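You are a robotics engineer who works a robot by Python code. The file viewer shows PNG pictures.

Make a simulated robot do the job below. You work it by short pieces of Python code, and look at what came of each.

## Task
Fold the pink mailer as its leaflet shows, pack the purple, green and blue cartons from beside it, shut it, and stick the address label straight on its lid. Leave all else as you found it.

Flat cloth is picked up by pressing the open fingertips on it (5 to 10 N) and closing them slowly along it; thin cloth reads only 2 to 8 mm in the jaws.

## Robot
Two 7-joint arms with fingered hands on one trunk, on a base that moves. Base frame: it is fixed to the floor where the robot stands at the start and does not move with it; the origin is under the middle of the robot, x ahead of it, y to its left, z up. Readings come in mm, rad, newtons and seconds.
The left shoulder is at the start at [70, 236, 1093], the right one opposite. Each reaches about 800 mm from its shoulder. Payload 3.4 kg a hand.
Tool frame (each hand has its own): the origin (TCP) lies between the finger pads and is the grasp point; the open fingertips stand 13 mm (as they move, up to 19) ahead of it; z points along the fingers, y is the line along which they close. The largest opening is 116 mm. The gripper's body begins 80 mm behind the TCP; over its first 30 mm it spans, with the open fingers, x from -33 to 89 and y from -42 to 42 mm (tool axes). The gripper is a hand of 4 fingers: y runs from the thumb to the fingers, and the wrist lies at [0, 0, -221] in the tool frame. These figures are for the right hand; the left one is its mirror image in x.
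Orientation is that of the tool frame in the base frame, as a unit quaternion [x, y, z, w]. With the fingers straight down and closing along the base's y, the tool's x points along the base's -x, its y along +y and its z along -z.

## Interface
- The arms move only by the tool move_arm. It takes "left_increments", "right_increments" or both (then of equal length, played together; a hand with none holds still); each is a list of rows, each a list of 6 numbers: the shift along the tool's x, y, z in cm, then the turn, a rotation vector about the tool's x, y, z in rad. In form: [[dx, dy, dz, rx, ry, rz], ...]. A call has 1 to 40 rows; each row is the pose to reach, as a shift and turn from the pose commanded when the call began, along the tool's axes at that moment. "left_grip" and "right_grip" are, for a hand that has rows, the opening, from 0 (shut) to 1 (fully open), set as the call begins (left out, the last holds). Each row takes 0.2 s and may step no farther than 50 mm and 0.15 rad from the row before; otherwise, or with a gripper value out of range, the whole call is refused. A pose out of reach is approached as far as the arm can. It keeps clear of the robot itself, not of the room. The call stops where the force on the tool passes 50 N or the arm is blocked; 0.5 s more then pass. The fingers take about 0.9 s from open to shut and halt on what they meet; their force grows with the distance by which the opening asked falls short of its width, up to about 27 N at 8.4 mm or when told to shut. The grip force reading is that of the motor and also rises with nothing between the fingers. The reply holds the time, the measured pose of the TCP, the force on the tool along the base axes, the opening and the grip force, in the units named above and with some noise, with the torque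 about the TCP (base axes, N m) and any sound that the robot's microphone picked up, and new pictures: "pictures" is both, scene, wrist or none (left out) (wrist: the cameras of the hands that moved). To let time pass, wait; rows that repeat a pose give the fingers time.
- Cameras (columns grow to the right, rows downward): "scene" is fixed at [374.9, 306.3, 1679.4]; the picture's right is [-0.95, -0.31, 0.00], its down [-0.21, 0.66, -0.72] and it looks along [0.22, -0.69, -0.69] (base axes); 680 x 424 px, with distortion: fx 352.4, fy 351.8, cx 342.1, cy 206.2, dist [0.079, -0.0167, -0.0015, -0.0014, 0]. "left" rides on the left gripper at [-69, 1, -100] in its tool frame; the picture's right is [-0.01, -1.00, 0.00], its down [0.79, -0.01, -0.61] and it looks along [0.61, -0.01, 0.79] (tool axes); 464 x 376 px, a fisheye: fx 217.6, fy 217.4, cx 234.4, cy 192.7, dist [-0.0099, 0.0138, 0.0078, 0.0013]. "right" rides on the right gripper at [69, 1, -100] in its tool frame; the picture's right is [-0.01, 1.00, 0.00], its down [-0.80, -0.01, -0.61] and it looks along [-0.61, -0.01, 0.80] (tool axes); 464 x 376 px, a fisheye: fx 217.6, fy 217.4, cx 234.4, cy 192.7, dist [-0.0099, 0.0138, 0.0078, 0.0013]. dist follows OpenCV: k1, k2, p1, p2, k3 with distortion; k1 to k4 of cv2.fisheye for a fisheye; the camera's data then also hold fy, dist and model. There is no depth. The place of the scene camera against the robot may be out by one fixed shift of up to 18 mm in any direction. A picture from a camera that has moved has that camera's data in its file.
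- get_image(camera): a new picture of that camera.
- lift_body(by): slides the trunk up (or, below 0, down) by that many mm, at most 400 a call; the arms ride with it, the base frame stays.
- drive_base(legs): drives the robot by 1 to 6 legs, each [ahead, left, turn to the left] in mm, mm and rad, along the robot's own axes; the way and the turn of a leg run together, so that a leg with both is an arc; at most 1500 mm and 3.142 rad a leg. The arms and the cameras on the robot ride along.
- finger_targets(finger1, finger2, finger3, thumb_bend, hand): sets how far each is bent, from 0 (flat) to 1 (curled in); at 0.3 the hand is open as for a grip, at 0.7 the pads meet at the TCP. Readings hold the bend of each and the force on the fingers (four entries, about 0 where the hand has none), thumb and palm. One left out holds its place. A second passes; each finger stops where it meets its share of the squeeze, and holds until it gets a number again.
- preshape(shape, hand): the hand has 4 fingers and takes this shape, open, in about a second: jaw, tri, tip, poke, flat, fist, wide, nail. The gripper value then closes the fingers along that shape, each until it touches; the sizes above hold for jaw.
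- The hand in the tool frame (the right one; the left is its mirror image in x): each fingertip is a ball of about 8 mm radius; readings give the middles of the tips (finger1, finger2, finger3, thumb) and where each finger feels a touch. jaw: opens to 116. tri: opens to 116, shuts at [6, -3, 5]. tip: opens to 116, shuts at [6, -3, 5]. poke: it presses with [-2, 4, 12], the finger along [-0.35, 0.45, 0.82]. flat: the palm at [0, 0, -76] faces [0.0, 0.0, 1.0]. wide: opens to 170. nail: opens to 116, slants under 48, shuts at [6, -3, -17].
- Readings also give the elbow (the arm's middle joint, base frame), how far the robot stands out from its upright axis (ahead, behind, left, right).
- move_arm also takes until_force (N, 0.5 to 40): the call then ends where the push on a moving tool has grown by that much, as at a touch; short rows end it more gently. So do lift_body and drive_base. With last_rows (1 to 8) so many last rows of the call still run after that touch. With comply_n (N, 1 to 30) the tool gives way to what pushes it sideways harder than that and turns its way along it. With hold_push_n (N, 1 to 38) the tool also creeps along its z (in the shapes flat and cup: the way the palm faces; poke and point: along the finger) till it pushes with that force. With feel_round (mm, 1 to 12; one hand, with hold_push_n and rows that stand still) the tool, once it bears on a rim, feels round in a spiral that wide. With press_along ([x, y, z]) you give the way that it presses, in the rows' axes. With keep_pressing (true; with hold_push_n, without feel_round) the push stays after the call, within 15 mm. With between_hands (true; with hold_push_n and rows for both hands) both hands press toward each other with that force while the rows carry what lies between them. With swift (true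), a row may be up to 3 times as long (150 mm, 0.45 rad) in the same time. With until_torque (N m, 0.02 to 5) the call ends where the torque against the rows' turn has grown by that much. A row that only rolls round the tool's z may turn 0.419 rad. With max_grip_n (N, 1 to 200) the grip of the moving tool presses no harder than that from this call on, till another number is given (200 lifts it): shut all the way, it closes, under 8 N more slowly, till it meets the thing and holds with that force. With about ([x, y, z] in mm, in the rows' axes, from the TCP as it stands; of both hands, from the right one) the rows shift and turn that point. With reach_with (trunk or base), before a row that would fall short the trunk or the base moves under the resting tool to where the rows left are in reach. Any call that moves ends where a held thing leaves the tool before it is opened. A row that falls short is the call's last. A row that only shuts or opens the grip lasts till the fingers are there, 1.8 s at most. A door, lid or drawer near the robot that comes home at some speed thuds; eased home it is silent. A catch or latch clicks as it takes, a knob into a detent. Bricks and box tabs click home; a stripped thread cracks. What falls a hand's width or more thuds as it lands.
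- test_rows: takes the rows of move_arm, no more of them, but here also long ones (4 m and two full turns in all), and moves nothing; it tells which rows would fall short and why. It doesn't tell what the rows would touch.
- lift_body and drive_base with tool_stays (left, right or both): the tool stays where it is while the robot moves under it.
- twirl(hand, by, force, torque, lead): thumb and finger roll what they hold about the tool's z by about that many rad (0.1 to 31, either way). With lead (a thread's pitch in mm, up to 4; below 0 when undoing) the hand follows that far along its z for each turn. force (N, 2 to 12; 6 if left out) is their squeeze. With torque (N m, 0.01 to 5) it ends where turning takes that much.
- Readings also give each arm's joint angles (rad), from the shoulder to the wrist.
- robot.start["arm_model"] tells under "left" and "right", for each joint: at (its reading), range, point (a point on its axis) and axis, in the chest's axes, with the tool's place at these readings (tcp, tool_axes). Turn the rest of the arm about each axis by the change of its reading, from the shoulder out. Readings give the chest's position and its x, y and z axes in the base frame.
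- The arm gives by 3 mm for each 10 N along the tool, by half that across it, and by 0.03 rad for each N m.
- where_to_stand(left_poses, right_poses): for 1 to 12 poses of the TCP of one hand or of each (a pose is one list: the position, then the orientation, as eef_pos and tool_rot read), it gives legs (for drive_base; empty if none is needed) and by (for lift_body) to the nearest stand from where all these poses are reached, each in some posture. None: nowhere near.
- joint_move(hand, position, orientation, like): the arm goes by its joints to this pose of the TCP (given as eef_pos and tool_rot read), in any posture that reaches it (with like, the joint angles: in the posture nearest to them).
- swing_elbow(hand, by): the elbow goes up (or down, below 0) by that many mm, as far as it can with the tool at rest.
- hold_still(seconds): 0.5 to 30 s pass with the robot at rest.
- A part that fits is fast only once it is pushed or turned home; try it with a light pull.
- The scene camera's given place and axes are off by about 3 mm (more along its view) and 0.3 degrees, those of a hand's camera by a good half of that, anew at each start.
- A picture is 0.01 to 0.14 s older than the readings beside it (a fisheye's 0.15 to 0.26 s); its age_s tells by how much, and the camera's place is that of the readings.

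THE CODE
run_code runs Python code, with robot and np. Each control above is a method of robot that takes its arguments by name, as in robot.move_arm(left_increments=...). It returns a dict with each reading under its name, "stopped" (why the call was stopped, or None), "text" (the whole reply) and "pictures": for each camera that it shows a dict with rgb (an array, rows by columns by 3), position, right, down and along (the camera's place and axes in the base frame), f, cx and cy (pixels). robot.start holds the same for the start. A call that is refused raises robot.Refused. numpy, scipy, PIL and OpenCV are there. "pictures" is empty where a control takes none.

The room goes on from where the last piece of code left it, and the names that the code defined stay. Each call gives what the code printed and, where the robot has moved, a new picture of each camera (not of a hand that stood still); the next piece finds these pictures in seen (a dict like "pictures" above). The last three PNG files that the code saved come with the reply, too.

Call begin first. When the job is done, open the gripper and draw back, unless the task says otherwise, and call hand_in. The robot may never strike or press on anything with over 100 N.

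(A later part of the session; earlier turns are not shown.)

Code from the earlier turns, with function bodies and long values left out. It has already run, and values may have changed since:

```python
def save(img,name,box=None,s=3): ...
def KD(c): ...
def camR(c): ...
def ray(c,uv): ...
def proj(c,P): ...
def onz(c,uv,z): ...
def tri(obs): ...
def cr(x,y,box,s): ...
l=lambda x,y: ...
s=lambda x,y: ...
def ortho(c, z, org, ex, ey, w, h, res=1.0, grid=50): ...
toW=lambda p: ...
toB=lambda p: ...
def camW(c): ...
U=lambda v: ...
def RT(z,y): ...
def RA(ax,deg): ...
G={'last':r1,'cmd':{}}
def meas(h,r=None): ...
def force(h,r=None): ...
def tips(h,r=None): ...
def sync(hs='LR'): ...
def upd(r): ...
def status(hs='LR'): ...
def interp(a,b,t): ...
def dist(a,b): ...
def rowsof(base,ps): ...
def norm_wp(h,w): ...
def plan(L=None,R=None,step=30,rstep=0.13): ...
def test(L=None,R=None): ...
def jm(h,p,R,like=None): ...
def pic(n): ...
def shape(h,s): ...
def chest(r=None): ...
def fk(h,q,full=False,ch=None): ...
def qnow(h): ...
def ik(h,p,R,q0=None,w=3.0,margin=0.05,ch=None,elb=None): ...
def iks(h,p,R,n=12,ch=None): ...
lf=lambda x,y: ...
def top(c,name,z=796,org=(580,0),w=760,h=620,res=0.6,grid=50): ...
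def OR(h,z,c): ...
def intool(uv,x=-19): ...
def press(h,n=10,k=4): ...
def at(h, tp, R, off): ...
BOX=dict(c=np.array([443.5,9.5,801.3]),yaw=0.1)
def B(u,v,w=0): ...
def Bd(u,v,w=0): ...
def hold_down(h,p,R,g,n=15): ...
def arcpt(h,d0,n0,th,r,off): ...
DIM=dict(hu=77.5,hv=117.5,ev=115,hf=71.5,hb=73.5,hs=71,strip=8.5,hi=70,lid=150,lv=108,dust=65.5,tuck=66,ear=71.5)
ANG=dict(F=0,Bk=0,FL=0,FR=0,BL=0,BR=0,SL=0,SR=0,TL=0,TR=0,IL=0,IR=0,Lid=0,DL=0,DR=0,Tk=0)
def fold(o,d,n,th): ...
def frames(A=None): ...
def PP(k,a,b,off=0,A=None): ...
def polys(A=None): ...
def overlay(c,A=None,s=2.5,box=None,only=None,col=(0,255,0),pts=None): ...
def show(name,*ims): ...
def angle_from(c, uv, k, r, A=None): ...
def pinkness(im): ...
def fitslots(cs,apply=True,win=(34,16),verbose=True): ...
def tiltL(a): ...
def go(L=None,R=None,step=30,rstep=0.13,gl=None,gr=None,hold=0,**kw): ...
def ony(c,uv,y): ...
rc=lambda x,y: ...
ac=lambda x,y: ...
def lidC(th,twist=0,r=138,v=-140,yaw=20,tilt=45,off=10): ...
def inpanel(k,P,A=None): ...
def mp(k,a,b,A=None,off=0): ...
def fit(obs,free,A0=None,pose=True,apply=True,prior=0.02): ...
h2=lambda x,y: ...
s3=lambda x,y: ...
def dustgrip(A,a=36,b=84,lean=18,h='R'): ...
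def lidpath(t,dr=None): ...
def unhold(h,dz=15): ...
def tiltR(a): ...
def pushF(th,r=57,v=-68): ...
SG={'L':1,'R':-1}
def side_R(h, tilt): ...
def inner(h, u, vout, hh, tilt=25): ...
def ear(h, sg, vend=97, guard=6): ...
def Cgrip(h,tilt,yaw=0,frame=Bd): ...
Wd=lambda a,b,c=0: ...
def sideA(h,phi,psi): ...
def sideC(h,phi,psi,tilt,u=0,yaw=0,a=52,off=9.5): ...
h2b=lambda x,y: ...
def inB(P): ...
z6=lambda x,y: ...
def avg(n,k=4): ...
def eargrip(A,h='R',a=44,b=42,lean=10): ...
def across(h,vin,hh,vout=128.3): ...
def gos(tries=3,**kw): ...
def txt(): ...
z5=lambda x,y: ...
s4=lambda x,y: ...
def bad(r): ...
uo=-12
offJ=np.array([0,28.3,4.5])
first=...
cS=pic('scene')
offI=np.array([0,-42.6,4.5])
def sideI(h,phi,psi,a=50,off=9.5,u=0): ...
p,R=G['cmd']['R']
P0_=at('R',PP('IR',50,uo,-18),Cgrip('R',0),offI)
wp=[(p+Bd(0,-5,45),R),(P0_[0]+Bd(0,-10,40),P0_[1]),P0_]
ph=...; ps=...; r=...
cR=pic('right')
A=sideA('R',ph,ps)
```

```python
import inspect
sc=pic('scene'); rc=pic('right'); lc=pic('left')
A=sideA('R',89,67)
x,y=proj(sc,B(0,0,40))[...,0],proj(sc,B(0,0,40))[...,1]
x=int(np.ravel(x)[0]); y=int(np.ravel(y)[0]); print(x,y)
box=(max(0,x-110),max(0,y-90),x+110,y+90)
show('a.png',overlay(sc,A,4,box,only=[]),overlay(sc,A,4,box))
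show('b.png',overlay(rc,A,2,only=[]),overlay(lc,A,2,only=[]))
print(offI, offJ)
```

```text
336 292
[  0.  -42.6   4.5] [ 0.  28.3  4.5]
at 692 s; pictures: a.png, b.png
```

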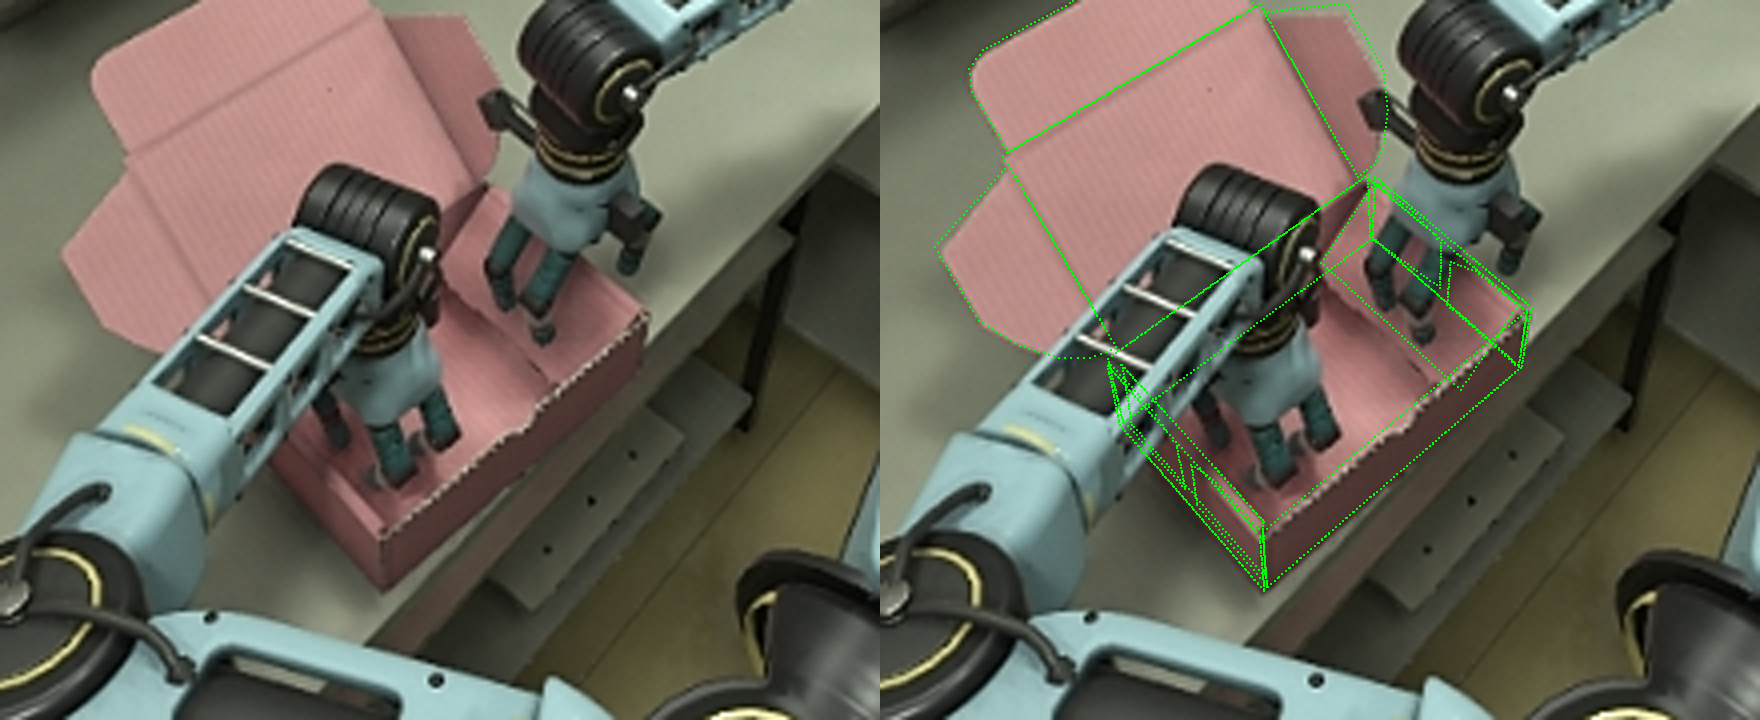

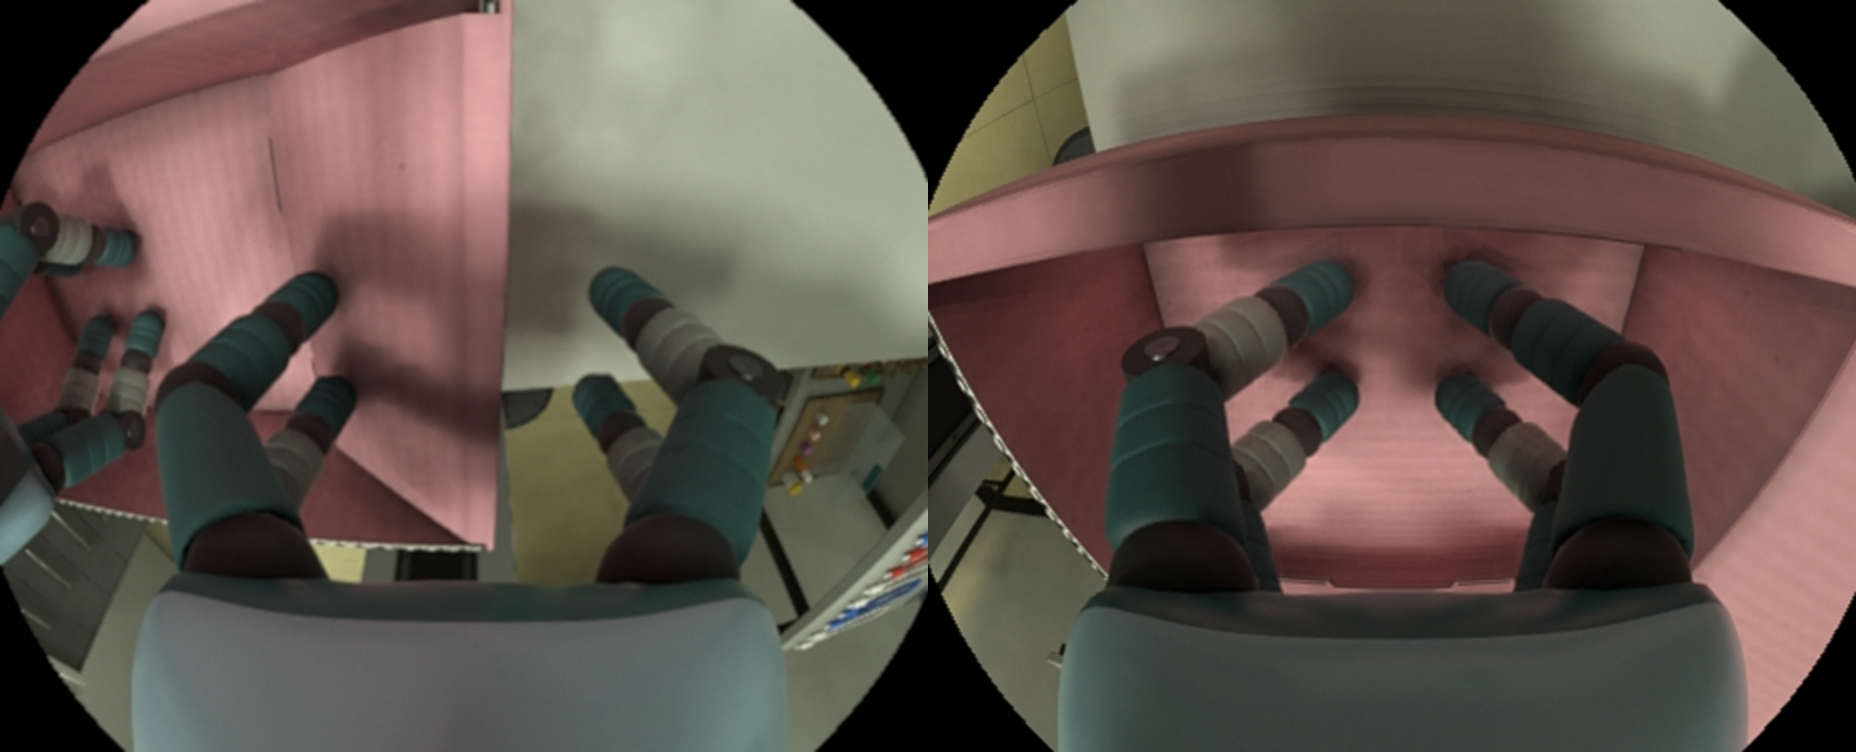

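```python
def across(h,vin,hh,vout=128.3,u=0):
    s_=vout-vin; return (B(u,SG[h]*(vin+vout)/2,hh+4.5),Cgrip(h,0)),max(0,(s_-16)/116)
for vin,hh,vo in [(71,45,142),(73,42,130),(79,39,128.3),(86,33,128.3)]:
    P,g=across('R',vin,hh,vo,u=-10)
    r=gos(R=P,gr=g,step=4,hold=1,max_grip_n=20)
    status('R'); print(np.round([inB(t) for t in tips('R')],1).tolist())
    if r['stopped']: break
```

```text
R p [393.9 -87.9 850.3] z [0.0, 0.0, -1.0] y [-0.1, -1.0, -0.0] F [ 0.1  2.4 -0.3] w 44.5 ff [0.4, 0.5, 1.6, 0.0, 0.9, 0.0] q [1.35, 0.63, -1.64, 1.96, -1.81, 1.45, -0.13] elb [ 298.5 -373.4 1114.5] err [-0.1 -0.2 -0.5]
[[9.2, -130.2, 46.4], [-29.0, -130.6, 45.8], [-28.4, -73.8, 45.5], [8.5, -74.7, 44.4]]
R p [393.9 -84.6 848.5] z [0.0, 0.0, -1.0] y [-0.1, -1.0, -0.0] F [-0.1 -4.8  4.6] w 43.0 ff [2.6, 2.5, 1.1, 0.0, 0.7, 0.0] q [1.35, 0.61, -1.64, 1.95, -1.82, 1.45, -0.12] elb [ 297.  -369.4 1115.1] err [-0.6 -1.8  0.7]
[[8.6, -128.6, 43.1], [-29.9, -128.3, 43.1], [-29.3, -74.2, 43.9], [8.6, -74.7, 44.2]]
   STOP stopped in row 2 (right hand): the held thing left the tool; the commanded pose is now the
R p [395.2 -84.4 846.7] z [-0.0, -0.0, -1.0] y [-0.1, -1.0, 0.0] F [-1.  -0.2  1. ] w 34.4 ff [0.4, 0.7, 0.4, 0.0, 0.9, 0.0] q [1.34, 0.61, -1.65, 1.93, -1.82, 1.45, -0.13] elb [ 302.6 -371.3 1112.9] err [1.  0.5 1.9]
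[[9.8, -127.8, 40.7], [-28.4, -128.6, 40.0], [-27.4, -78.4, 41.1], [10.0, -77.5, 41.9]]
R p [395.9 -89.3 841.4] z [-0.0, -0.0, -1.0] y [-0.1, -0.99, 0.0] F [-0.4 -2.5  5. ] w 28.2 ff [2.2, 2.0, 1.7, 0.0, 0.2, 0.0] q [1.34, 0.62, -1.65, 1.93, -1.83, 1.44, -0.14] elb [ 296.3 -371.1 1110.6] err [ 2.  -0.9  2.6]
[[10.9, -125.6, 37.4], [-27.5, -125.2, 37.4], [-26.6, -90.3, 37.1], [11.0, -87.6, 36.5]]
at 699 s; pictures: scene, right
```

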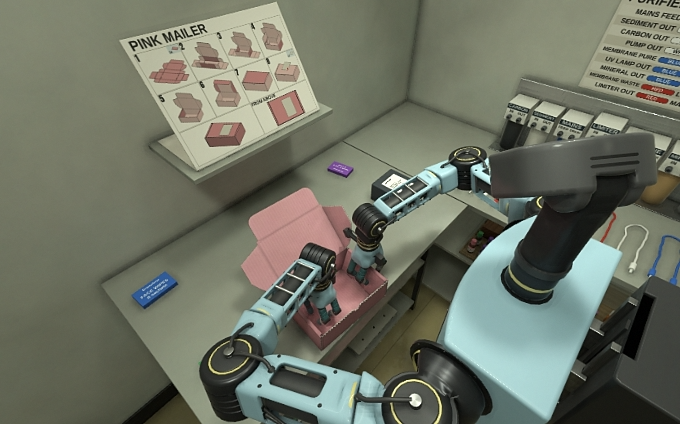

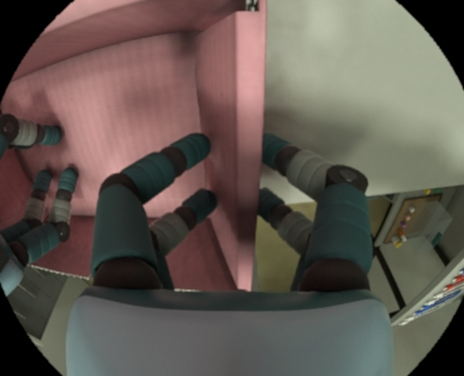

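```python
P,g=across('R',92,28,129,u=-10)
r=gos(R=P,gr=g,step=3,hold=1,max_grip_n=20)
status('R'); print(g,np.round([inB(t) for t in tips('R')],1).tolist())
r=gos(R=(B(-10,-113.5,30.5),Cgrip('R',0)),gr=0.16,step=3,hold=1,max_grip_n=20)
status('R'); print(g,np.round([inB(t) for t in tips('R')],1).tolist())
rc=pic('right'); sc=pic('scene')
A=sideA('R',90,90)
show('b.png',overlay(rc,A,2.2,only=[]),overlay(rc,A,2.2,only=['SR','TR','IR','F','Bk','DR']))
show('a.png',overlay(sc,A,4,box,only=[]),overlay(sc,A,4,box))
```

```text
R p [396.  -91.5 834.5] z [-0.0, -0.0, -1.0] y [-0.1, -1.0, 0.0] F [-0.9  1.7  1.1] w 26.2 ff [0.0, 0.0, 0.9, 0.0, 1.2, 0.0] q [1.33, 0.63, -1.66, 1.93, -1.84, 1.43, -0.14] elb [ 297.1 -372.1 1108.2] err [2.4 0.2 0.7]
0.1810344827586207 [[11.4, -131.1, 28.1], [-26.2, -131.8, 28.3], [-27.0, -88.7, 28.2], [10.3, -88.5, 27.8]]
R p [393.6 -92.2 834.2] z [-0.0, -0.0, -1.0] y [-0.1, -1.0, 0.0] F [1.2 4.3 4.7] w 26.7 ff [0.1, 0.1, 2.5, 0.0, 3.5, 0.0] q [1.32, 0.64, -1.66, 1.94, -1.84, 1.42, -0.14] elb [ 296.4 -374.  1106. ] err [0.3 2.5 2.4]
0.1810344827586207 [[9.0, -132.0, 27.8], [-28.6, -132.7, 27.8], [-29.4, -89.6, 27.9], [9.8, -89.5, 27.9]]
at 702 s; pictures: scene, right, a.png
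```

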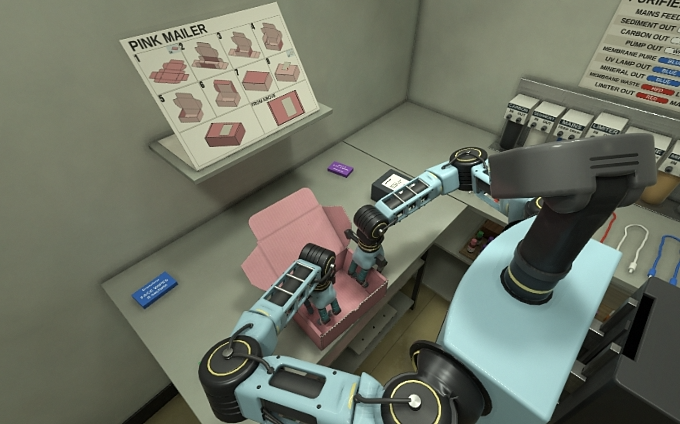

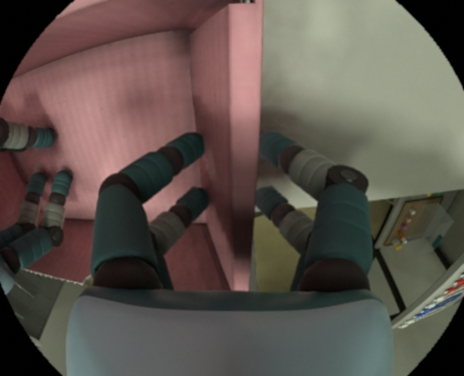

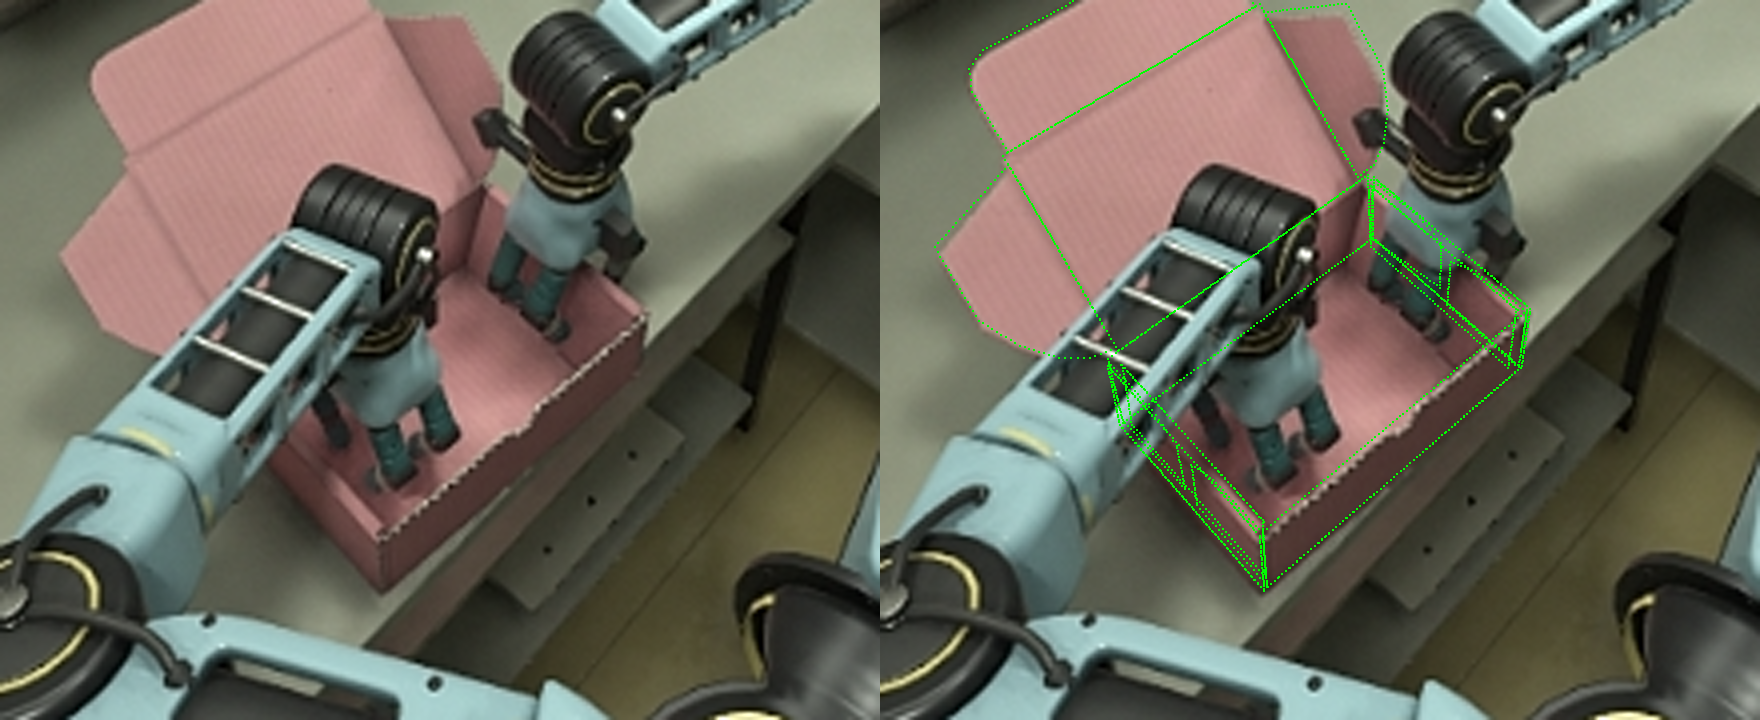

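```python
rc=avg('right',3)
show('b.png',overlay(rc,A,4,(130,0,330,300),only=[]),overlay(rc,A,4,(130,0,330,300),only=['SR','TR','IR','F','Bk','DR']))
print(G['last']['text'])
```

```text
time: 701.8
left_eef_pos: [581.8, -153.1, 816.5]
left_tool_rot: [-0.499, 0.866, 0.0, -0.001]
left_wrist_force: [-0.4, -1.6, 21.9]
left_still pressing with: 22
left_torque: [0.1, 0.15, -0.02]
left_grip_width: 23.7
left_finger_force: 0.1
left_shape: jaw
left_bend: [0.62, 0.62, 0.62, 0.61]
left_finger forces: [6.0, 9.1, 1.0, 0.0, 6.0, 0.1]
left_fingertips: [[-19.7, 18.9, 5.0], [18.8, 19.9, 5.3], [19.6, -20.0, 4.9], [-17.6, -19.5, 5.3]]
left_touch: [[-19.2, 20.9, 14.8], [17.6, 20.8, 13.9], [17.3, -20.3, 13.6], [-22.4, -21.7, 13.1]]
left_joint angles: [1.353, 0.524, -1.724, 1.773, -1.812, 1.354, 1.192]
left_elbow: [597.4, 144.7, 1110.7]
right_eef_pos: [490.0, -291.9, 834.2]
right_tool_rot: [0.966, -0.259, -0.001, 0.0]
right_wrist_force: [2.9, 3.4, 4.7]
right_torque: [0.05, -0.05, 0.07]
right_grip_width: 26.7
right_finger_force: 0.1
right_shape: jaw
right_bend: [0.61, 0.61, 0.6, 0.61]
right_finger forces: [0.1, 0.1, 2.5, 0.0, 3.5, 0.0]
right_fingertips: [[19.0, 21.0, 5.1], [-18.6, 21.7, 5.1], [-19.4, -21.4, 5.0], [19.8, -21.5, 5.0]]
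right_touch: [-, -, [-19.0, -16.5, 6.6], [19.5, -16.1, 7.6]]
right_joint angles: [1.325, 0.635, -1.662, 1.937, -1.843, 1.424, -0.143]
right_elbow: [285.3, -508.7, 1106.0]
right joints allow a turn about the tool's z of: [3.491, -2.793]
trunk travel left (down, up): [-675.0, 265.0]
robot x, y, heading: [169.3, -45.8, -0.426]
stands out: [493.0, 263.0, 412.0, 436.0]
chest position: [167.0, -44.5, 1167.8]
chest axes: [[0.9105, -0.4136, -0.0003], [0.4136, 0.9105, -0.0003], [0.0004, 0.0001, 1.0]]
at 702 s; pictures: b.png
```

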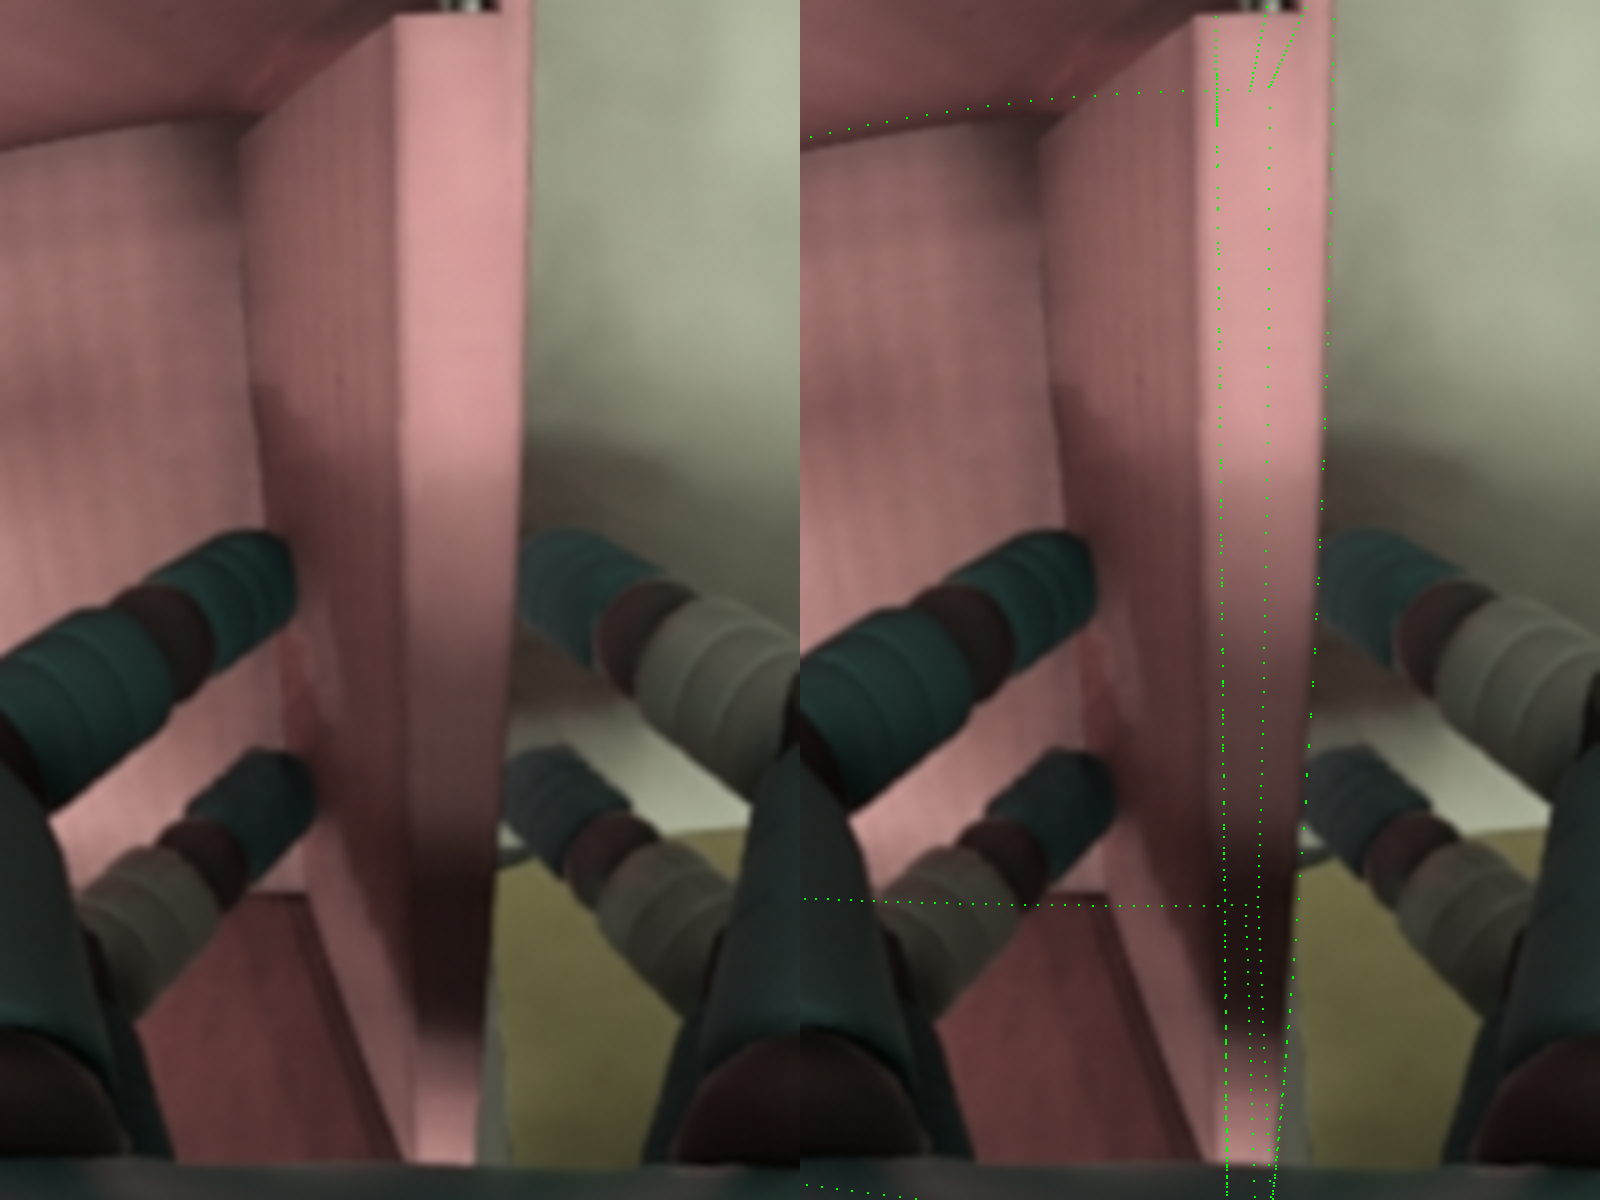

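```python
for g in (0.13,0.10):
    r=gos(R=(B(-10,-113.5,30.5),Cgrip('R',0)),gr=g,step=3,hold=3,max_grip_n=20)
    status('R'); print(g,np.round([inB(t) for t in tips('R')],1).tolist())
rc=avg('right',3)
show('b.png',overlay(rc,A,4,(130,0,330,300),only=[]),overlay(rc,A,4,(130,0,330,300),only=['SR','TR','IR','F','Bk','DR']))
```

```text
R p [393.5 -92.8 833.7] z [-0.0, -0.0, -1.0] y [-0.1, -1.0, 0.0] F [1.2 3.8 3.8] w 27.1 ff [0.0, 0.0, 2.4, 0.0, 2.3, 0.0] q [1.32, 0.64, -1.66, 1.94, -1.84, 1.43, -0.14] elb [ 294.  -376.2 1111.4] err [0.2 1.9 1.9]
0.13 [[9.0, -132.6, 27.2], [-28.6, -133.2, 27.4], [-28.6, -90.0, 28.4], [9.6, -91.0, 28.4]]
R p [393.8 -92.5 834.3] z [-0.0, -0.0, -1.0] y [-0.1, -0.99, 0.0] F [0.  3.8 3.5] w 26.7 ff [0.1, 0.0, 2.6, 0.1, 2.0, 0.0] q [1.32, 0.64, -1.66, 1.94, -1.84, 1.43, -0.14] elb [ 294.  -376.2 1111.4] err [0.5 2.2 2.5]
0.1 [[9.2, -132.4, 27.9], [-28.4, -133.0, 28.0], [-28.3, -89.8, 29.0], [8.3, -89.4, 28.8]]
at 714 s; pictures: scene, b.png
```

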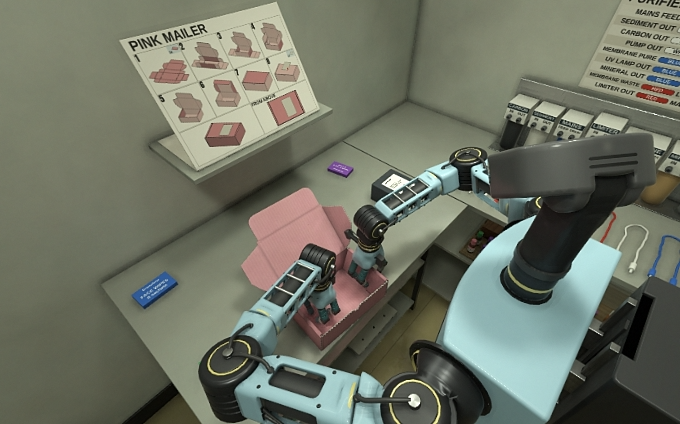

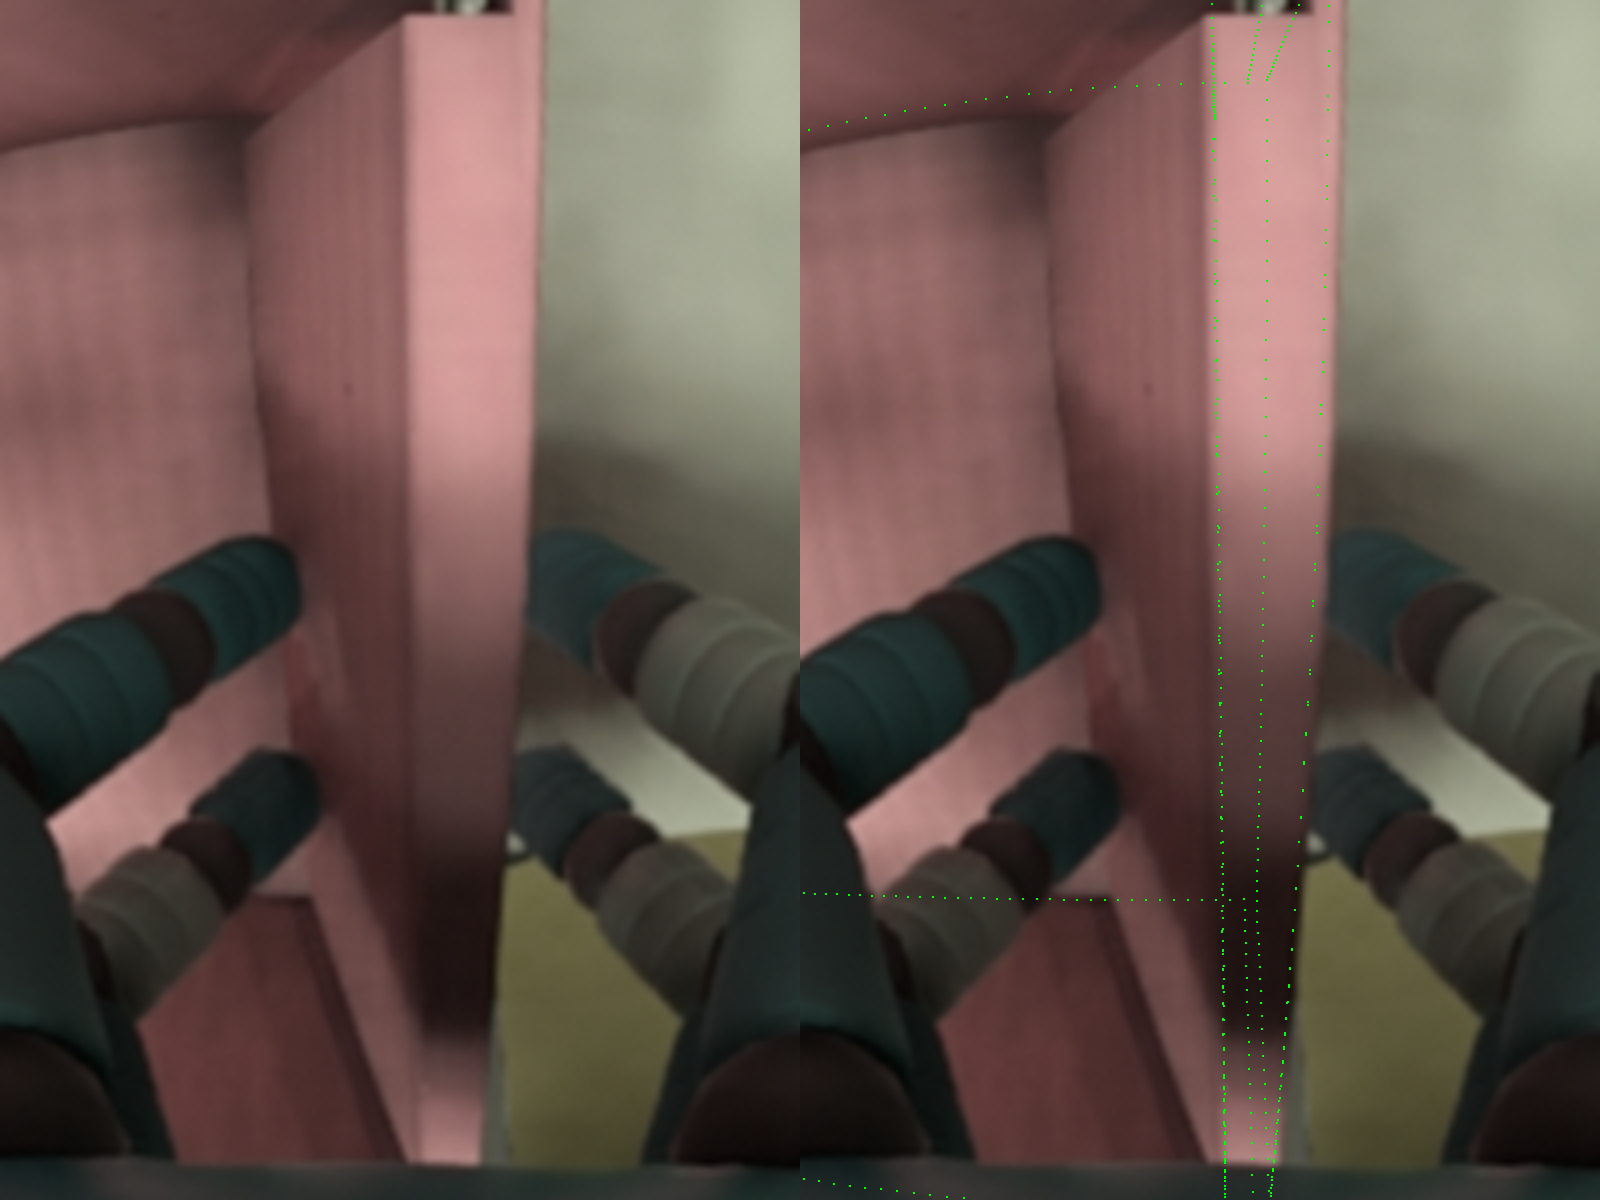

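```python
for v,g in ((-107,0.2),(-108.5,0.16)):
    r=gos(R=(B(-10,v,31.5),Cgrip('R',0)),gr=g,step=3,hold=3,max_grip_n=20)
    status('R'); print(g,G['last']['right_finger_force'],np.round([inB(t) for t in tips('R')],1).tolist())
rc=avg('right',3)
show('b.png',overlay(rc,A,4,(130,0,330,300),only=[]),overlay(rc,A,4,(130,0,330,300),only=['SR','TR','IR','F','Bk','DR']))
```

```text
STOP stopped in row 5 (right hand): the held thing left the tool; the commanded pose is now the
R p [393.9 -88.3 832.6] z [-0.0, -0.0, -1.0] y [-0.1, -0.99, 0.0] F [ 0.5  0.2 -1. ] w 26.6 ff [0.5, 0.5, 0.2, 0.0, 0.6, 0.0] q [1.32, 0.62, -1.66, 1.92, -1.84, 1.43, -0.13] elb [ 300.3 -371.7 1107.4] err [-0.  -0.1 -0.2]
0.2 0.1 [[9.0, -129.4, 26.1], [-29.0, -129.1, 26.0], [-29.4, -85.2, 26.0], [8.2, -85.2, 26.0]]
R p [393.8 -90.7 832.5] z [-0.0, -0.0, -1.0] y [-0.1, -0.99, 0.0] F [1.1 1.6 0.5] w 27.3 ff [0.0, 0.0, 0.5, 0.0, 1.0, 0.0] q [1.32, 0.62, -1.66, 1.93, -1.84, 1.43, -0.13] elb [ 297.3 -371.3 1106.4] err [ 0.  -1.  -0.3]
0.16 0.1 [[8.1, -130.0, 27.0], [-28.2, -130.7, 26.7], [-29.2, -87.6, 25.9], [9.1, -88.1, 25.8]]
at 717 s; pictures: scene, right, b.png
```

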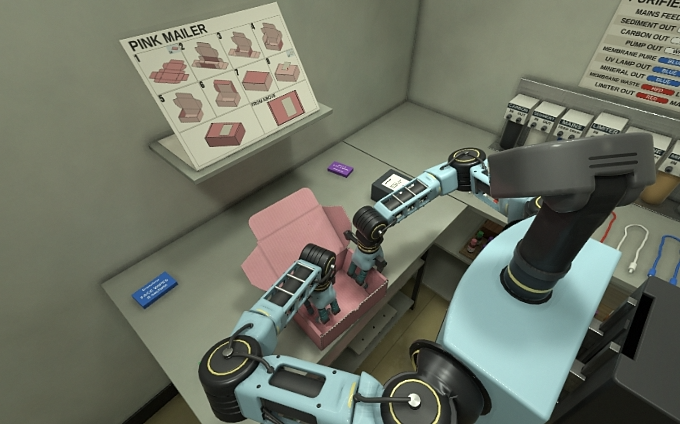

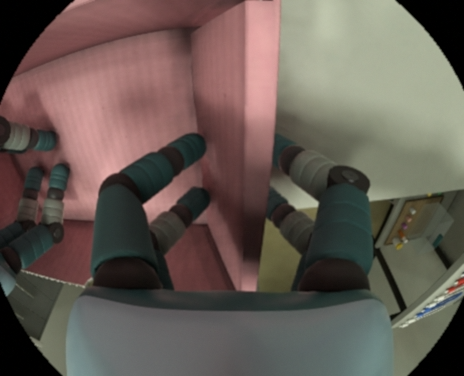

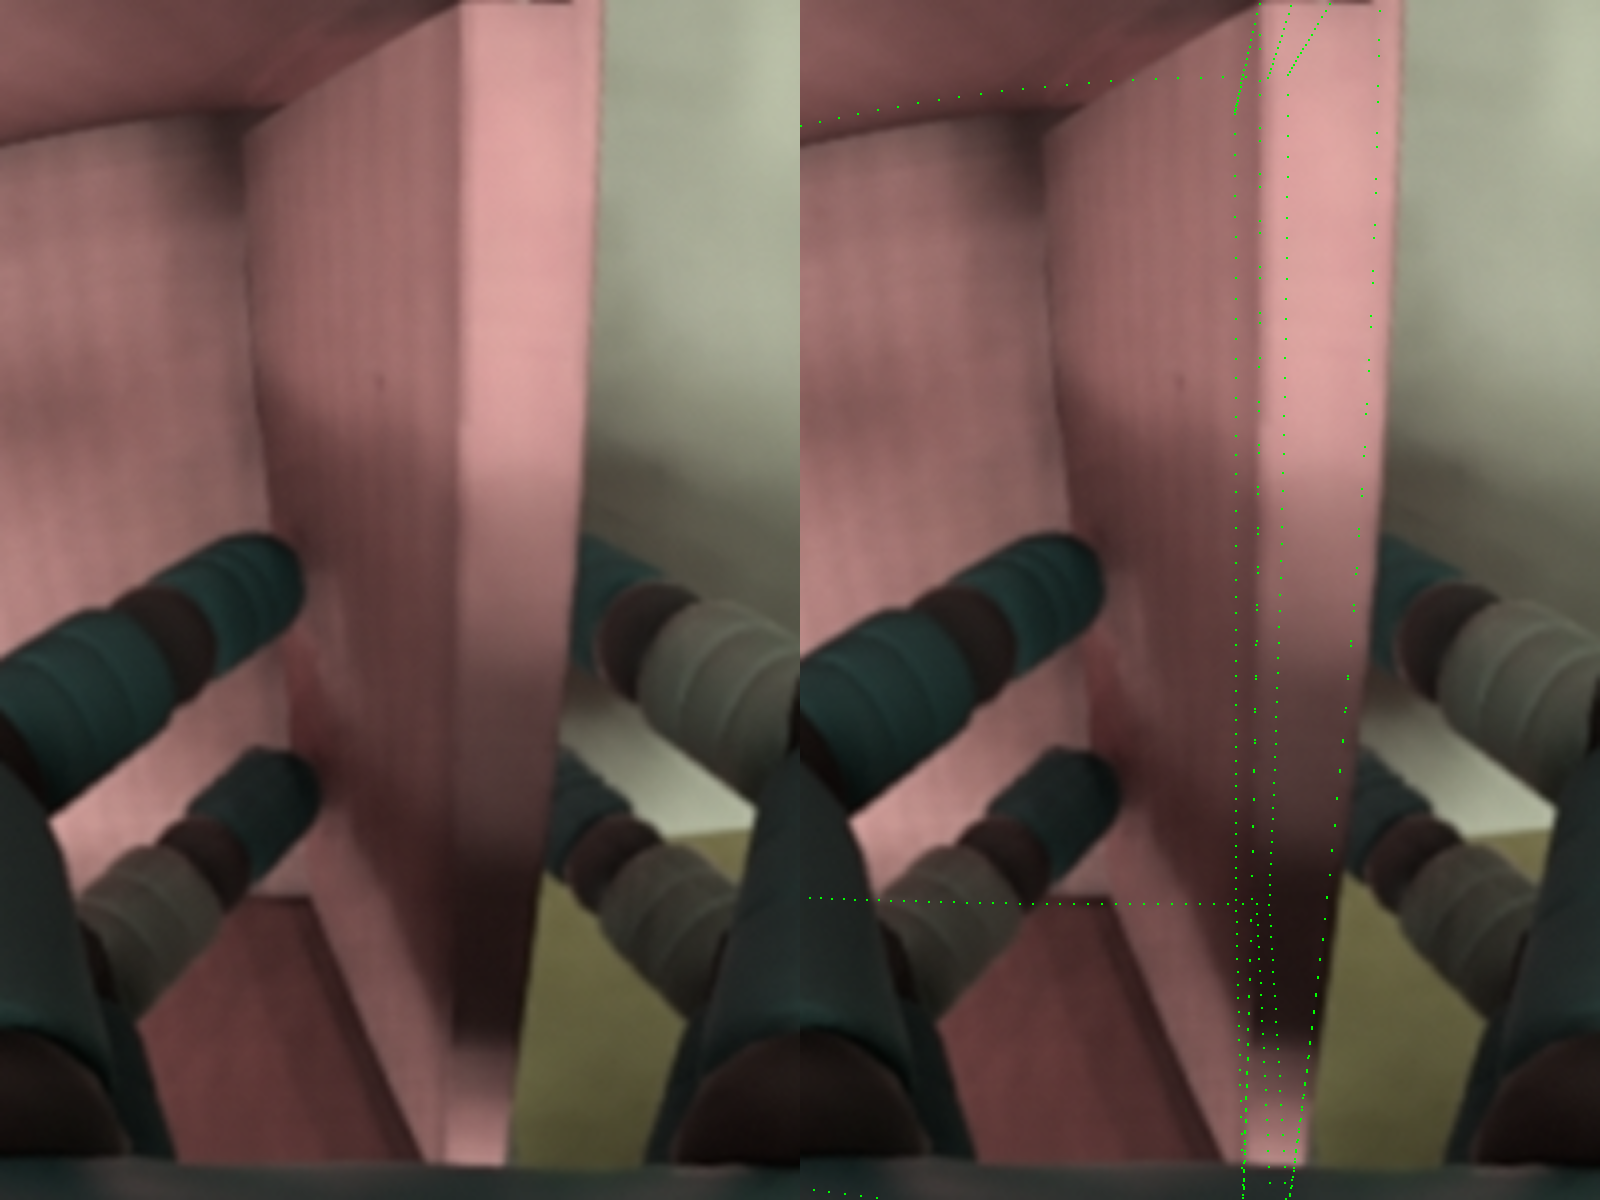

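```python
r=gos(R=(B(-10,-107,31.5),Cgrip('R',0)),gr=0.3,step=3,hold=2,max_grip_n=20)
status('R')
for v,g in ((-109,0.18),(-111.5,0.14)):
    r=gos(R=(B(-10,v,31.5),Cgrip('R',0)),gr=g,step=3,hold=3,max_grip_n=20)
    status('R'); print(g,G['last']['right_finger_force'],np.round([inB(t) for t in tips('R')],1).tolist())
rc=avg('right',3)
show('b.png',overlay(rc,A,4,(130,0,330,300),only=[]),overlay(rc,A,4,(130,0,330,300),only=['SR','TR','IR','F','Bk','DR']))
```

```text
R p [394.8 -89.7 832.4] z [-0.0, -0.0, -1.0] y [-0.1, -0.99, 0.0] F [-1.1 -2.  -0.2] w 31.7 ff [1.9, 1.9, 0.8, 0.0, 0.6, 0.0] q [1.32, 0.62, -1.66, 1.92, -1.84, 1.43, -0.13] elb [ 297.5 -372.5 1105.3] err [ 0.8 -1.4 -0.4]
R p [394.4 -91.  831.9] z [-0.01, -0.0, -1.0] y [-0.1, -0.99, 0.01] F [ 0.6 -4.1  0.2] w 23.3 ff [9.5, 9.5, 7.9, 0.0, 5.9, 0.1] q [1.32, 0.62, -1.66, 1.93, -1.84, 1.43, -0.14] elb [ 299.5 -374.  1109.3] err [ 0.6 -0.8 -0.9]
0.18 9.6 [[9.2, -126.0, 27.1], [-28.0, -125.4, 28.1], [-28.4, -94.1, 27.6], [9.8, -94.5, 27.3]]
   !! heard: click, click
R p [392.6 -96.  830.9] z [-0.0, -0.01, -1.0] y [-0.1, -0.99, 0.01] F [-0.8 -7.7 -0.3] w 20.3 ff [4.6, 4.7, 1.8, 0.0, 0.1, 0.1] q [1.32, 0.64, -1.66, 1.94, -1.85, 1.43, -0.14] elb [ 295.8 -375.9 1107. ] err [-0.9 -3.3 -1.9]
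0.14 12.8 [[8.2, -126.5, 27.5], [-28.8, -126.8, 27.8], [-28.7, -105.5, 28.5], [8.5, -103.5, 28.4]]
at 721 s; pictures: scene, right, b.png
```

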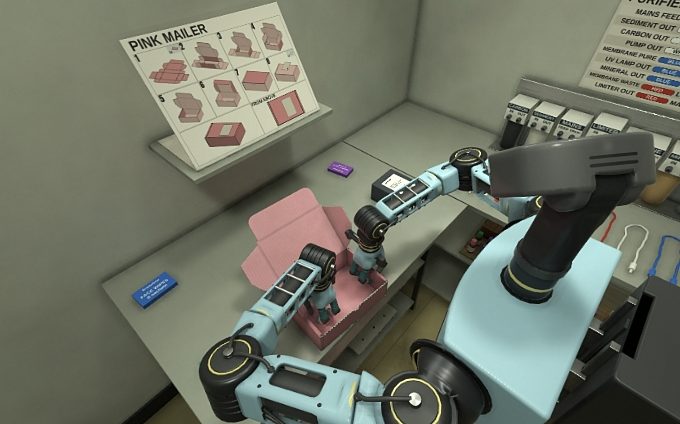

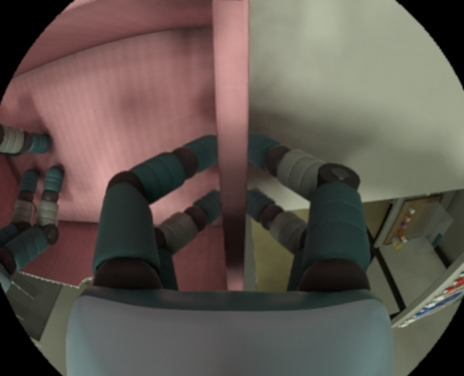

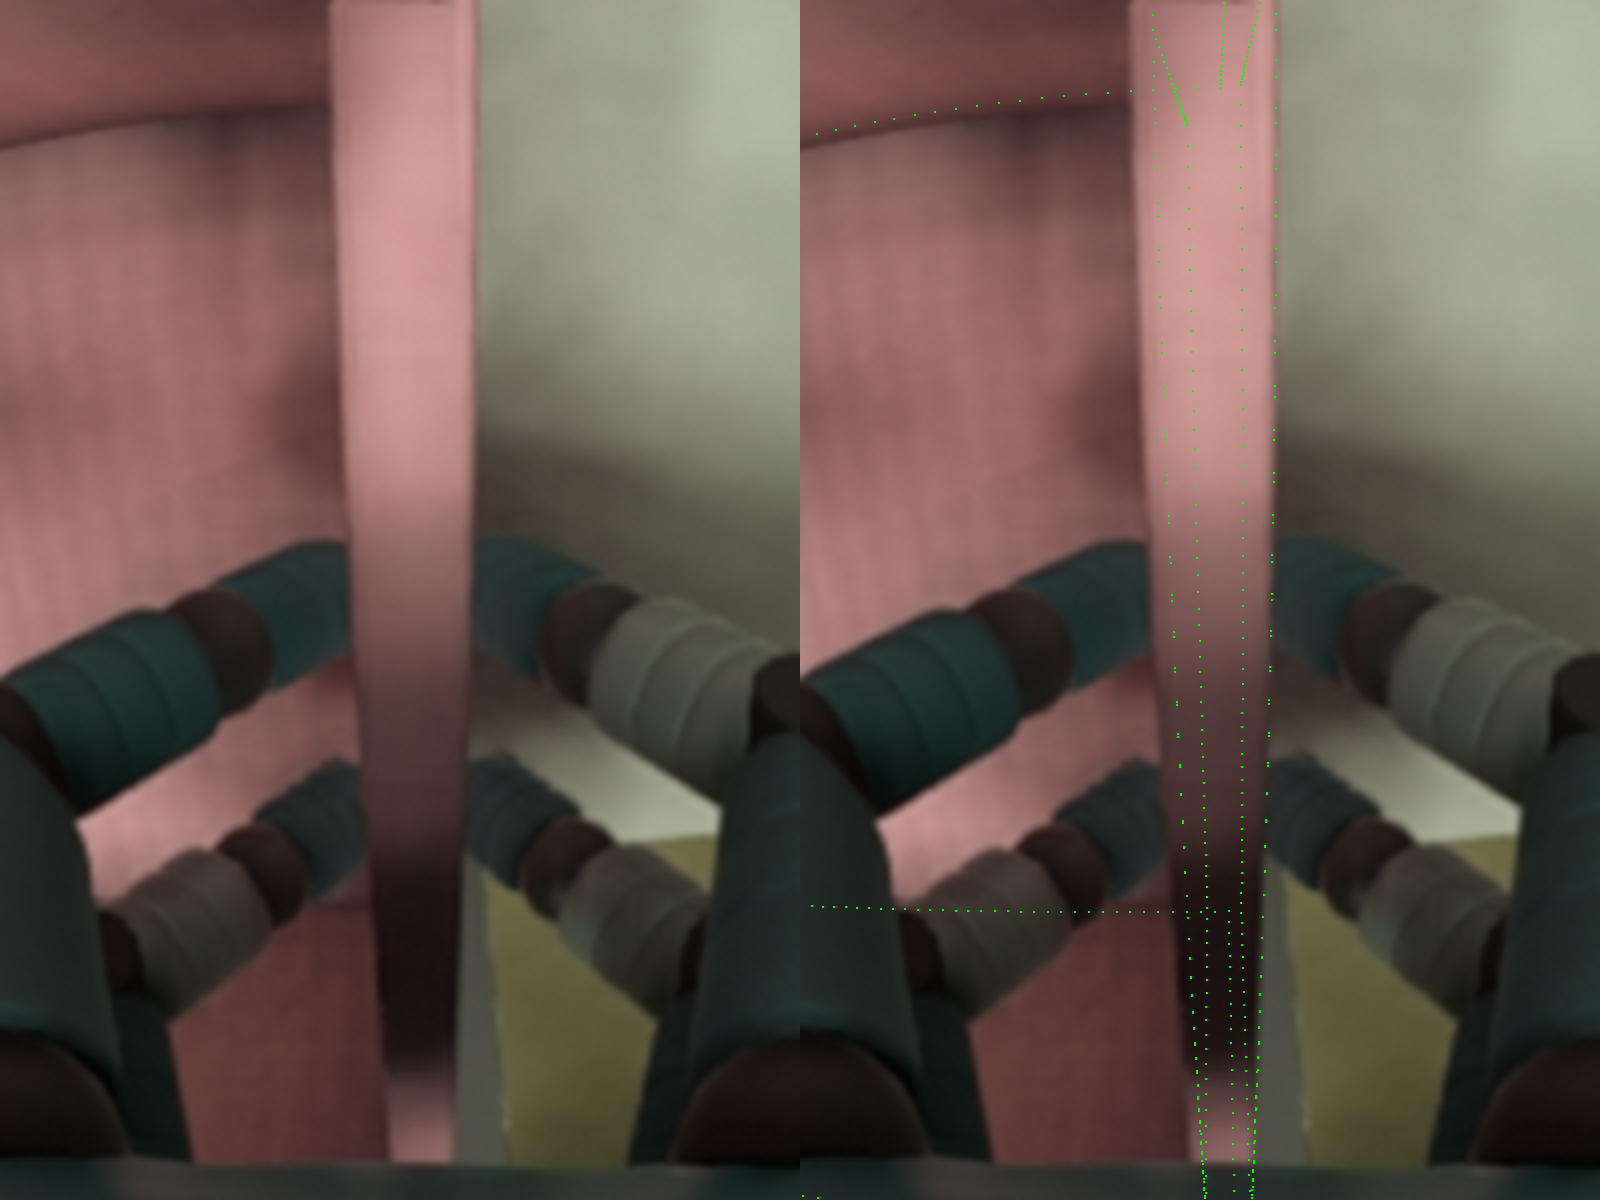

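```python
print([l for l in G['last']['text'].split('\n') if 'heard' in l or 'sound' in l])
r=gos(R=(B(-10,-115,31.5),Cgrip('R',0)),gr=0.3,step=3,hold=2,max_grip_n=20)
status('R')
r=gos(R=[(B(-15,-115,60),Cgrip('R',0)),(B(-25,-115,110),Cgrip('R',0))],step=12)
ANG.update(SR=90,TR=90,IR=91)
r=gos(R=(B(-25,-70,125),Cgrip('R',0)),step=15)
status('R')
rc=avg('right',2)
show('b.png',overlay(rc,None,2.2,only=[]),overlay(rc,None,2.2,only=['SR','TR','IR','F','Bk','DR']))
```

```text
['heard: click, click']
   !! heard: click, click
R p [393.1 -95.8 832.9] z [-0.01, -0.0, -1.0] y [-0.1, -0.99, 0.01] F [ 0.  -0.1  0.1] w 35.8 ff [0.1, 0.0, 0.0, 0.2, 0.1, 0.1] q [1.32, 0.65, -1.66, 1.94, -1.84, 1.43, -0.14] elb [ 295.5 -380.6 1111.2] err [-0.   0.4  0.1]
R p [382.7 -50.  927. ] z [-0.0, -0.0, -1.0] y [-0.1, -1.0, 0.0] F [ 0.7 -0.   0.7] w 35.8 ff [0.0, 0.0, 0.1, 0.0, 0.0, 0.1] q [1.46, 0.52, -1.52, 1.97, -1.66, 1.61, -0.02] elb [ 318.8 -346.3 1141.4] err [-0.  -0.1  0.7]
at 726 s; pictures: scene, right
```

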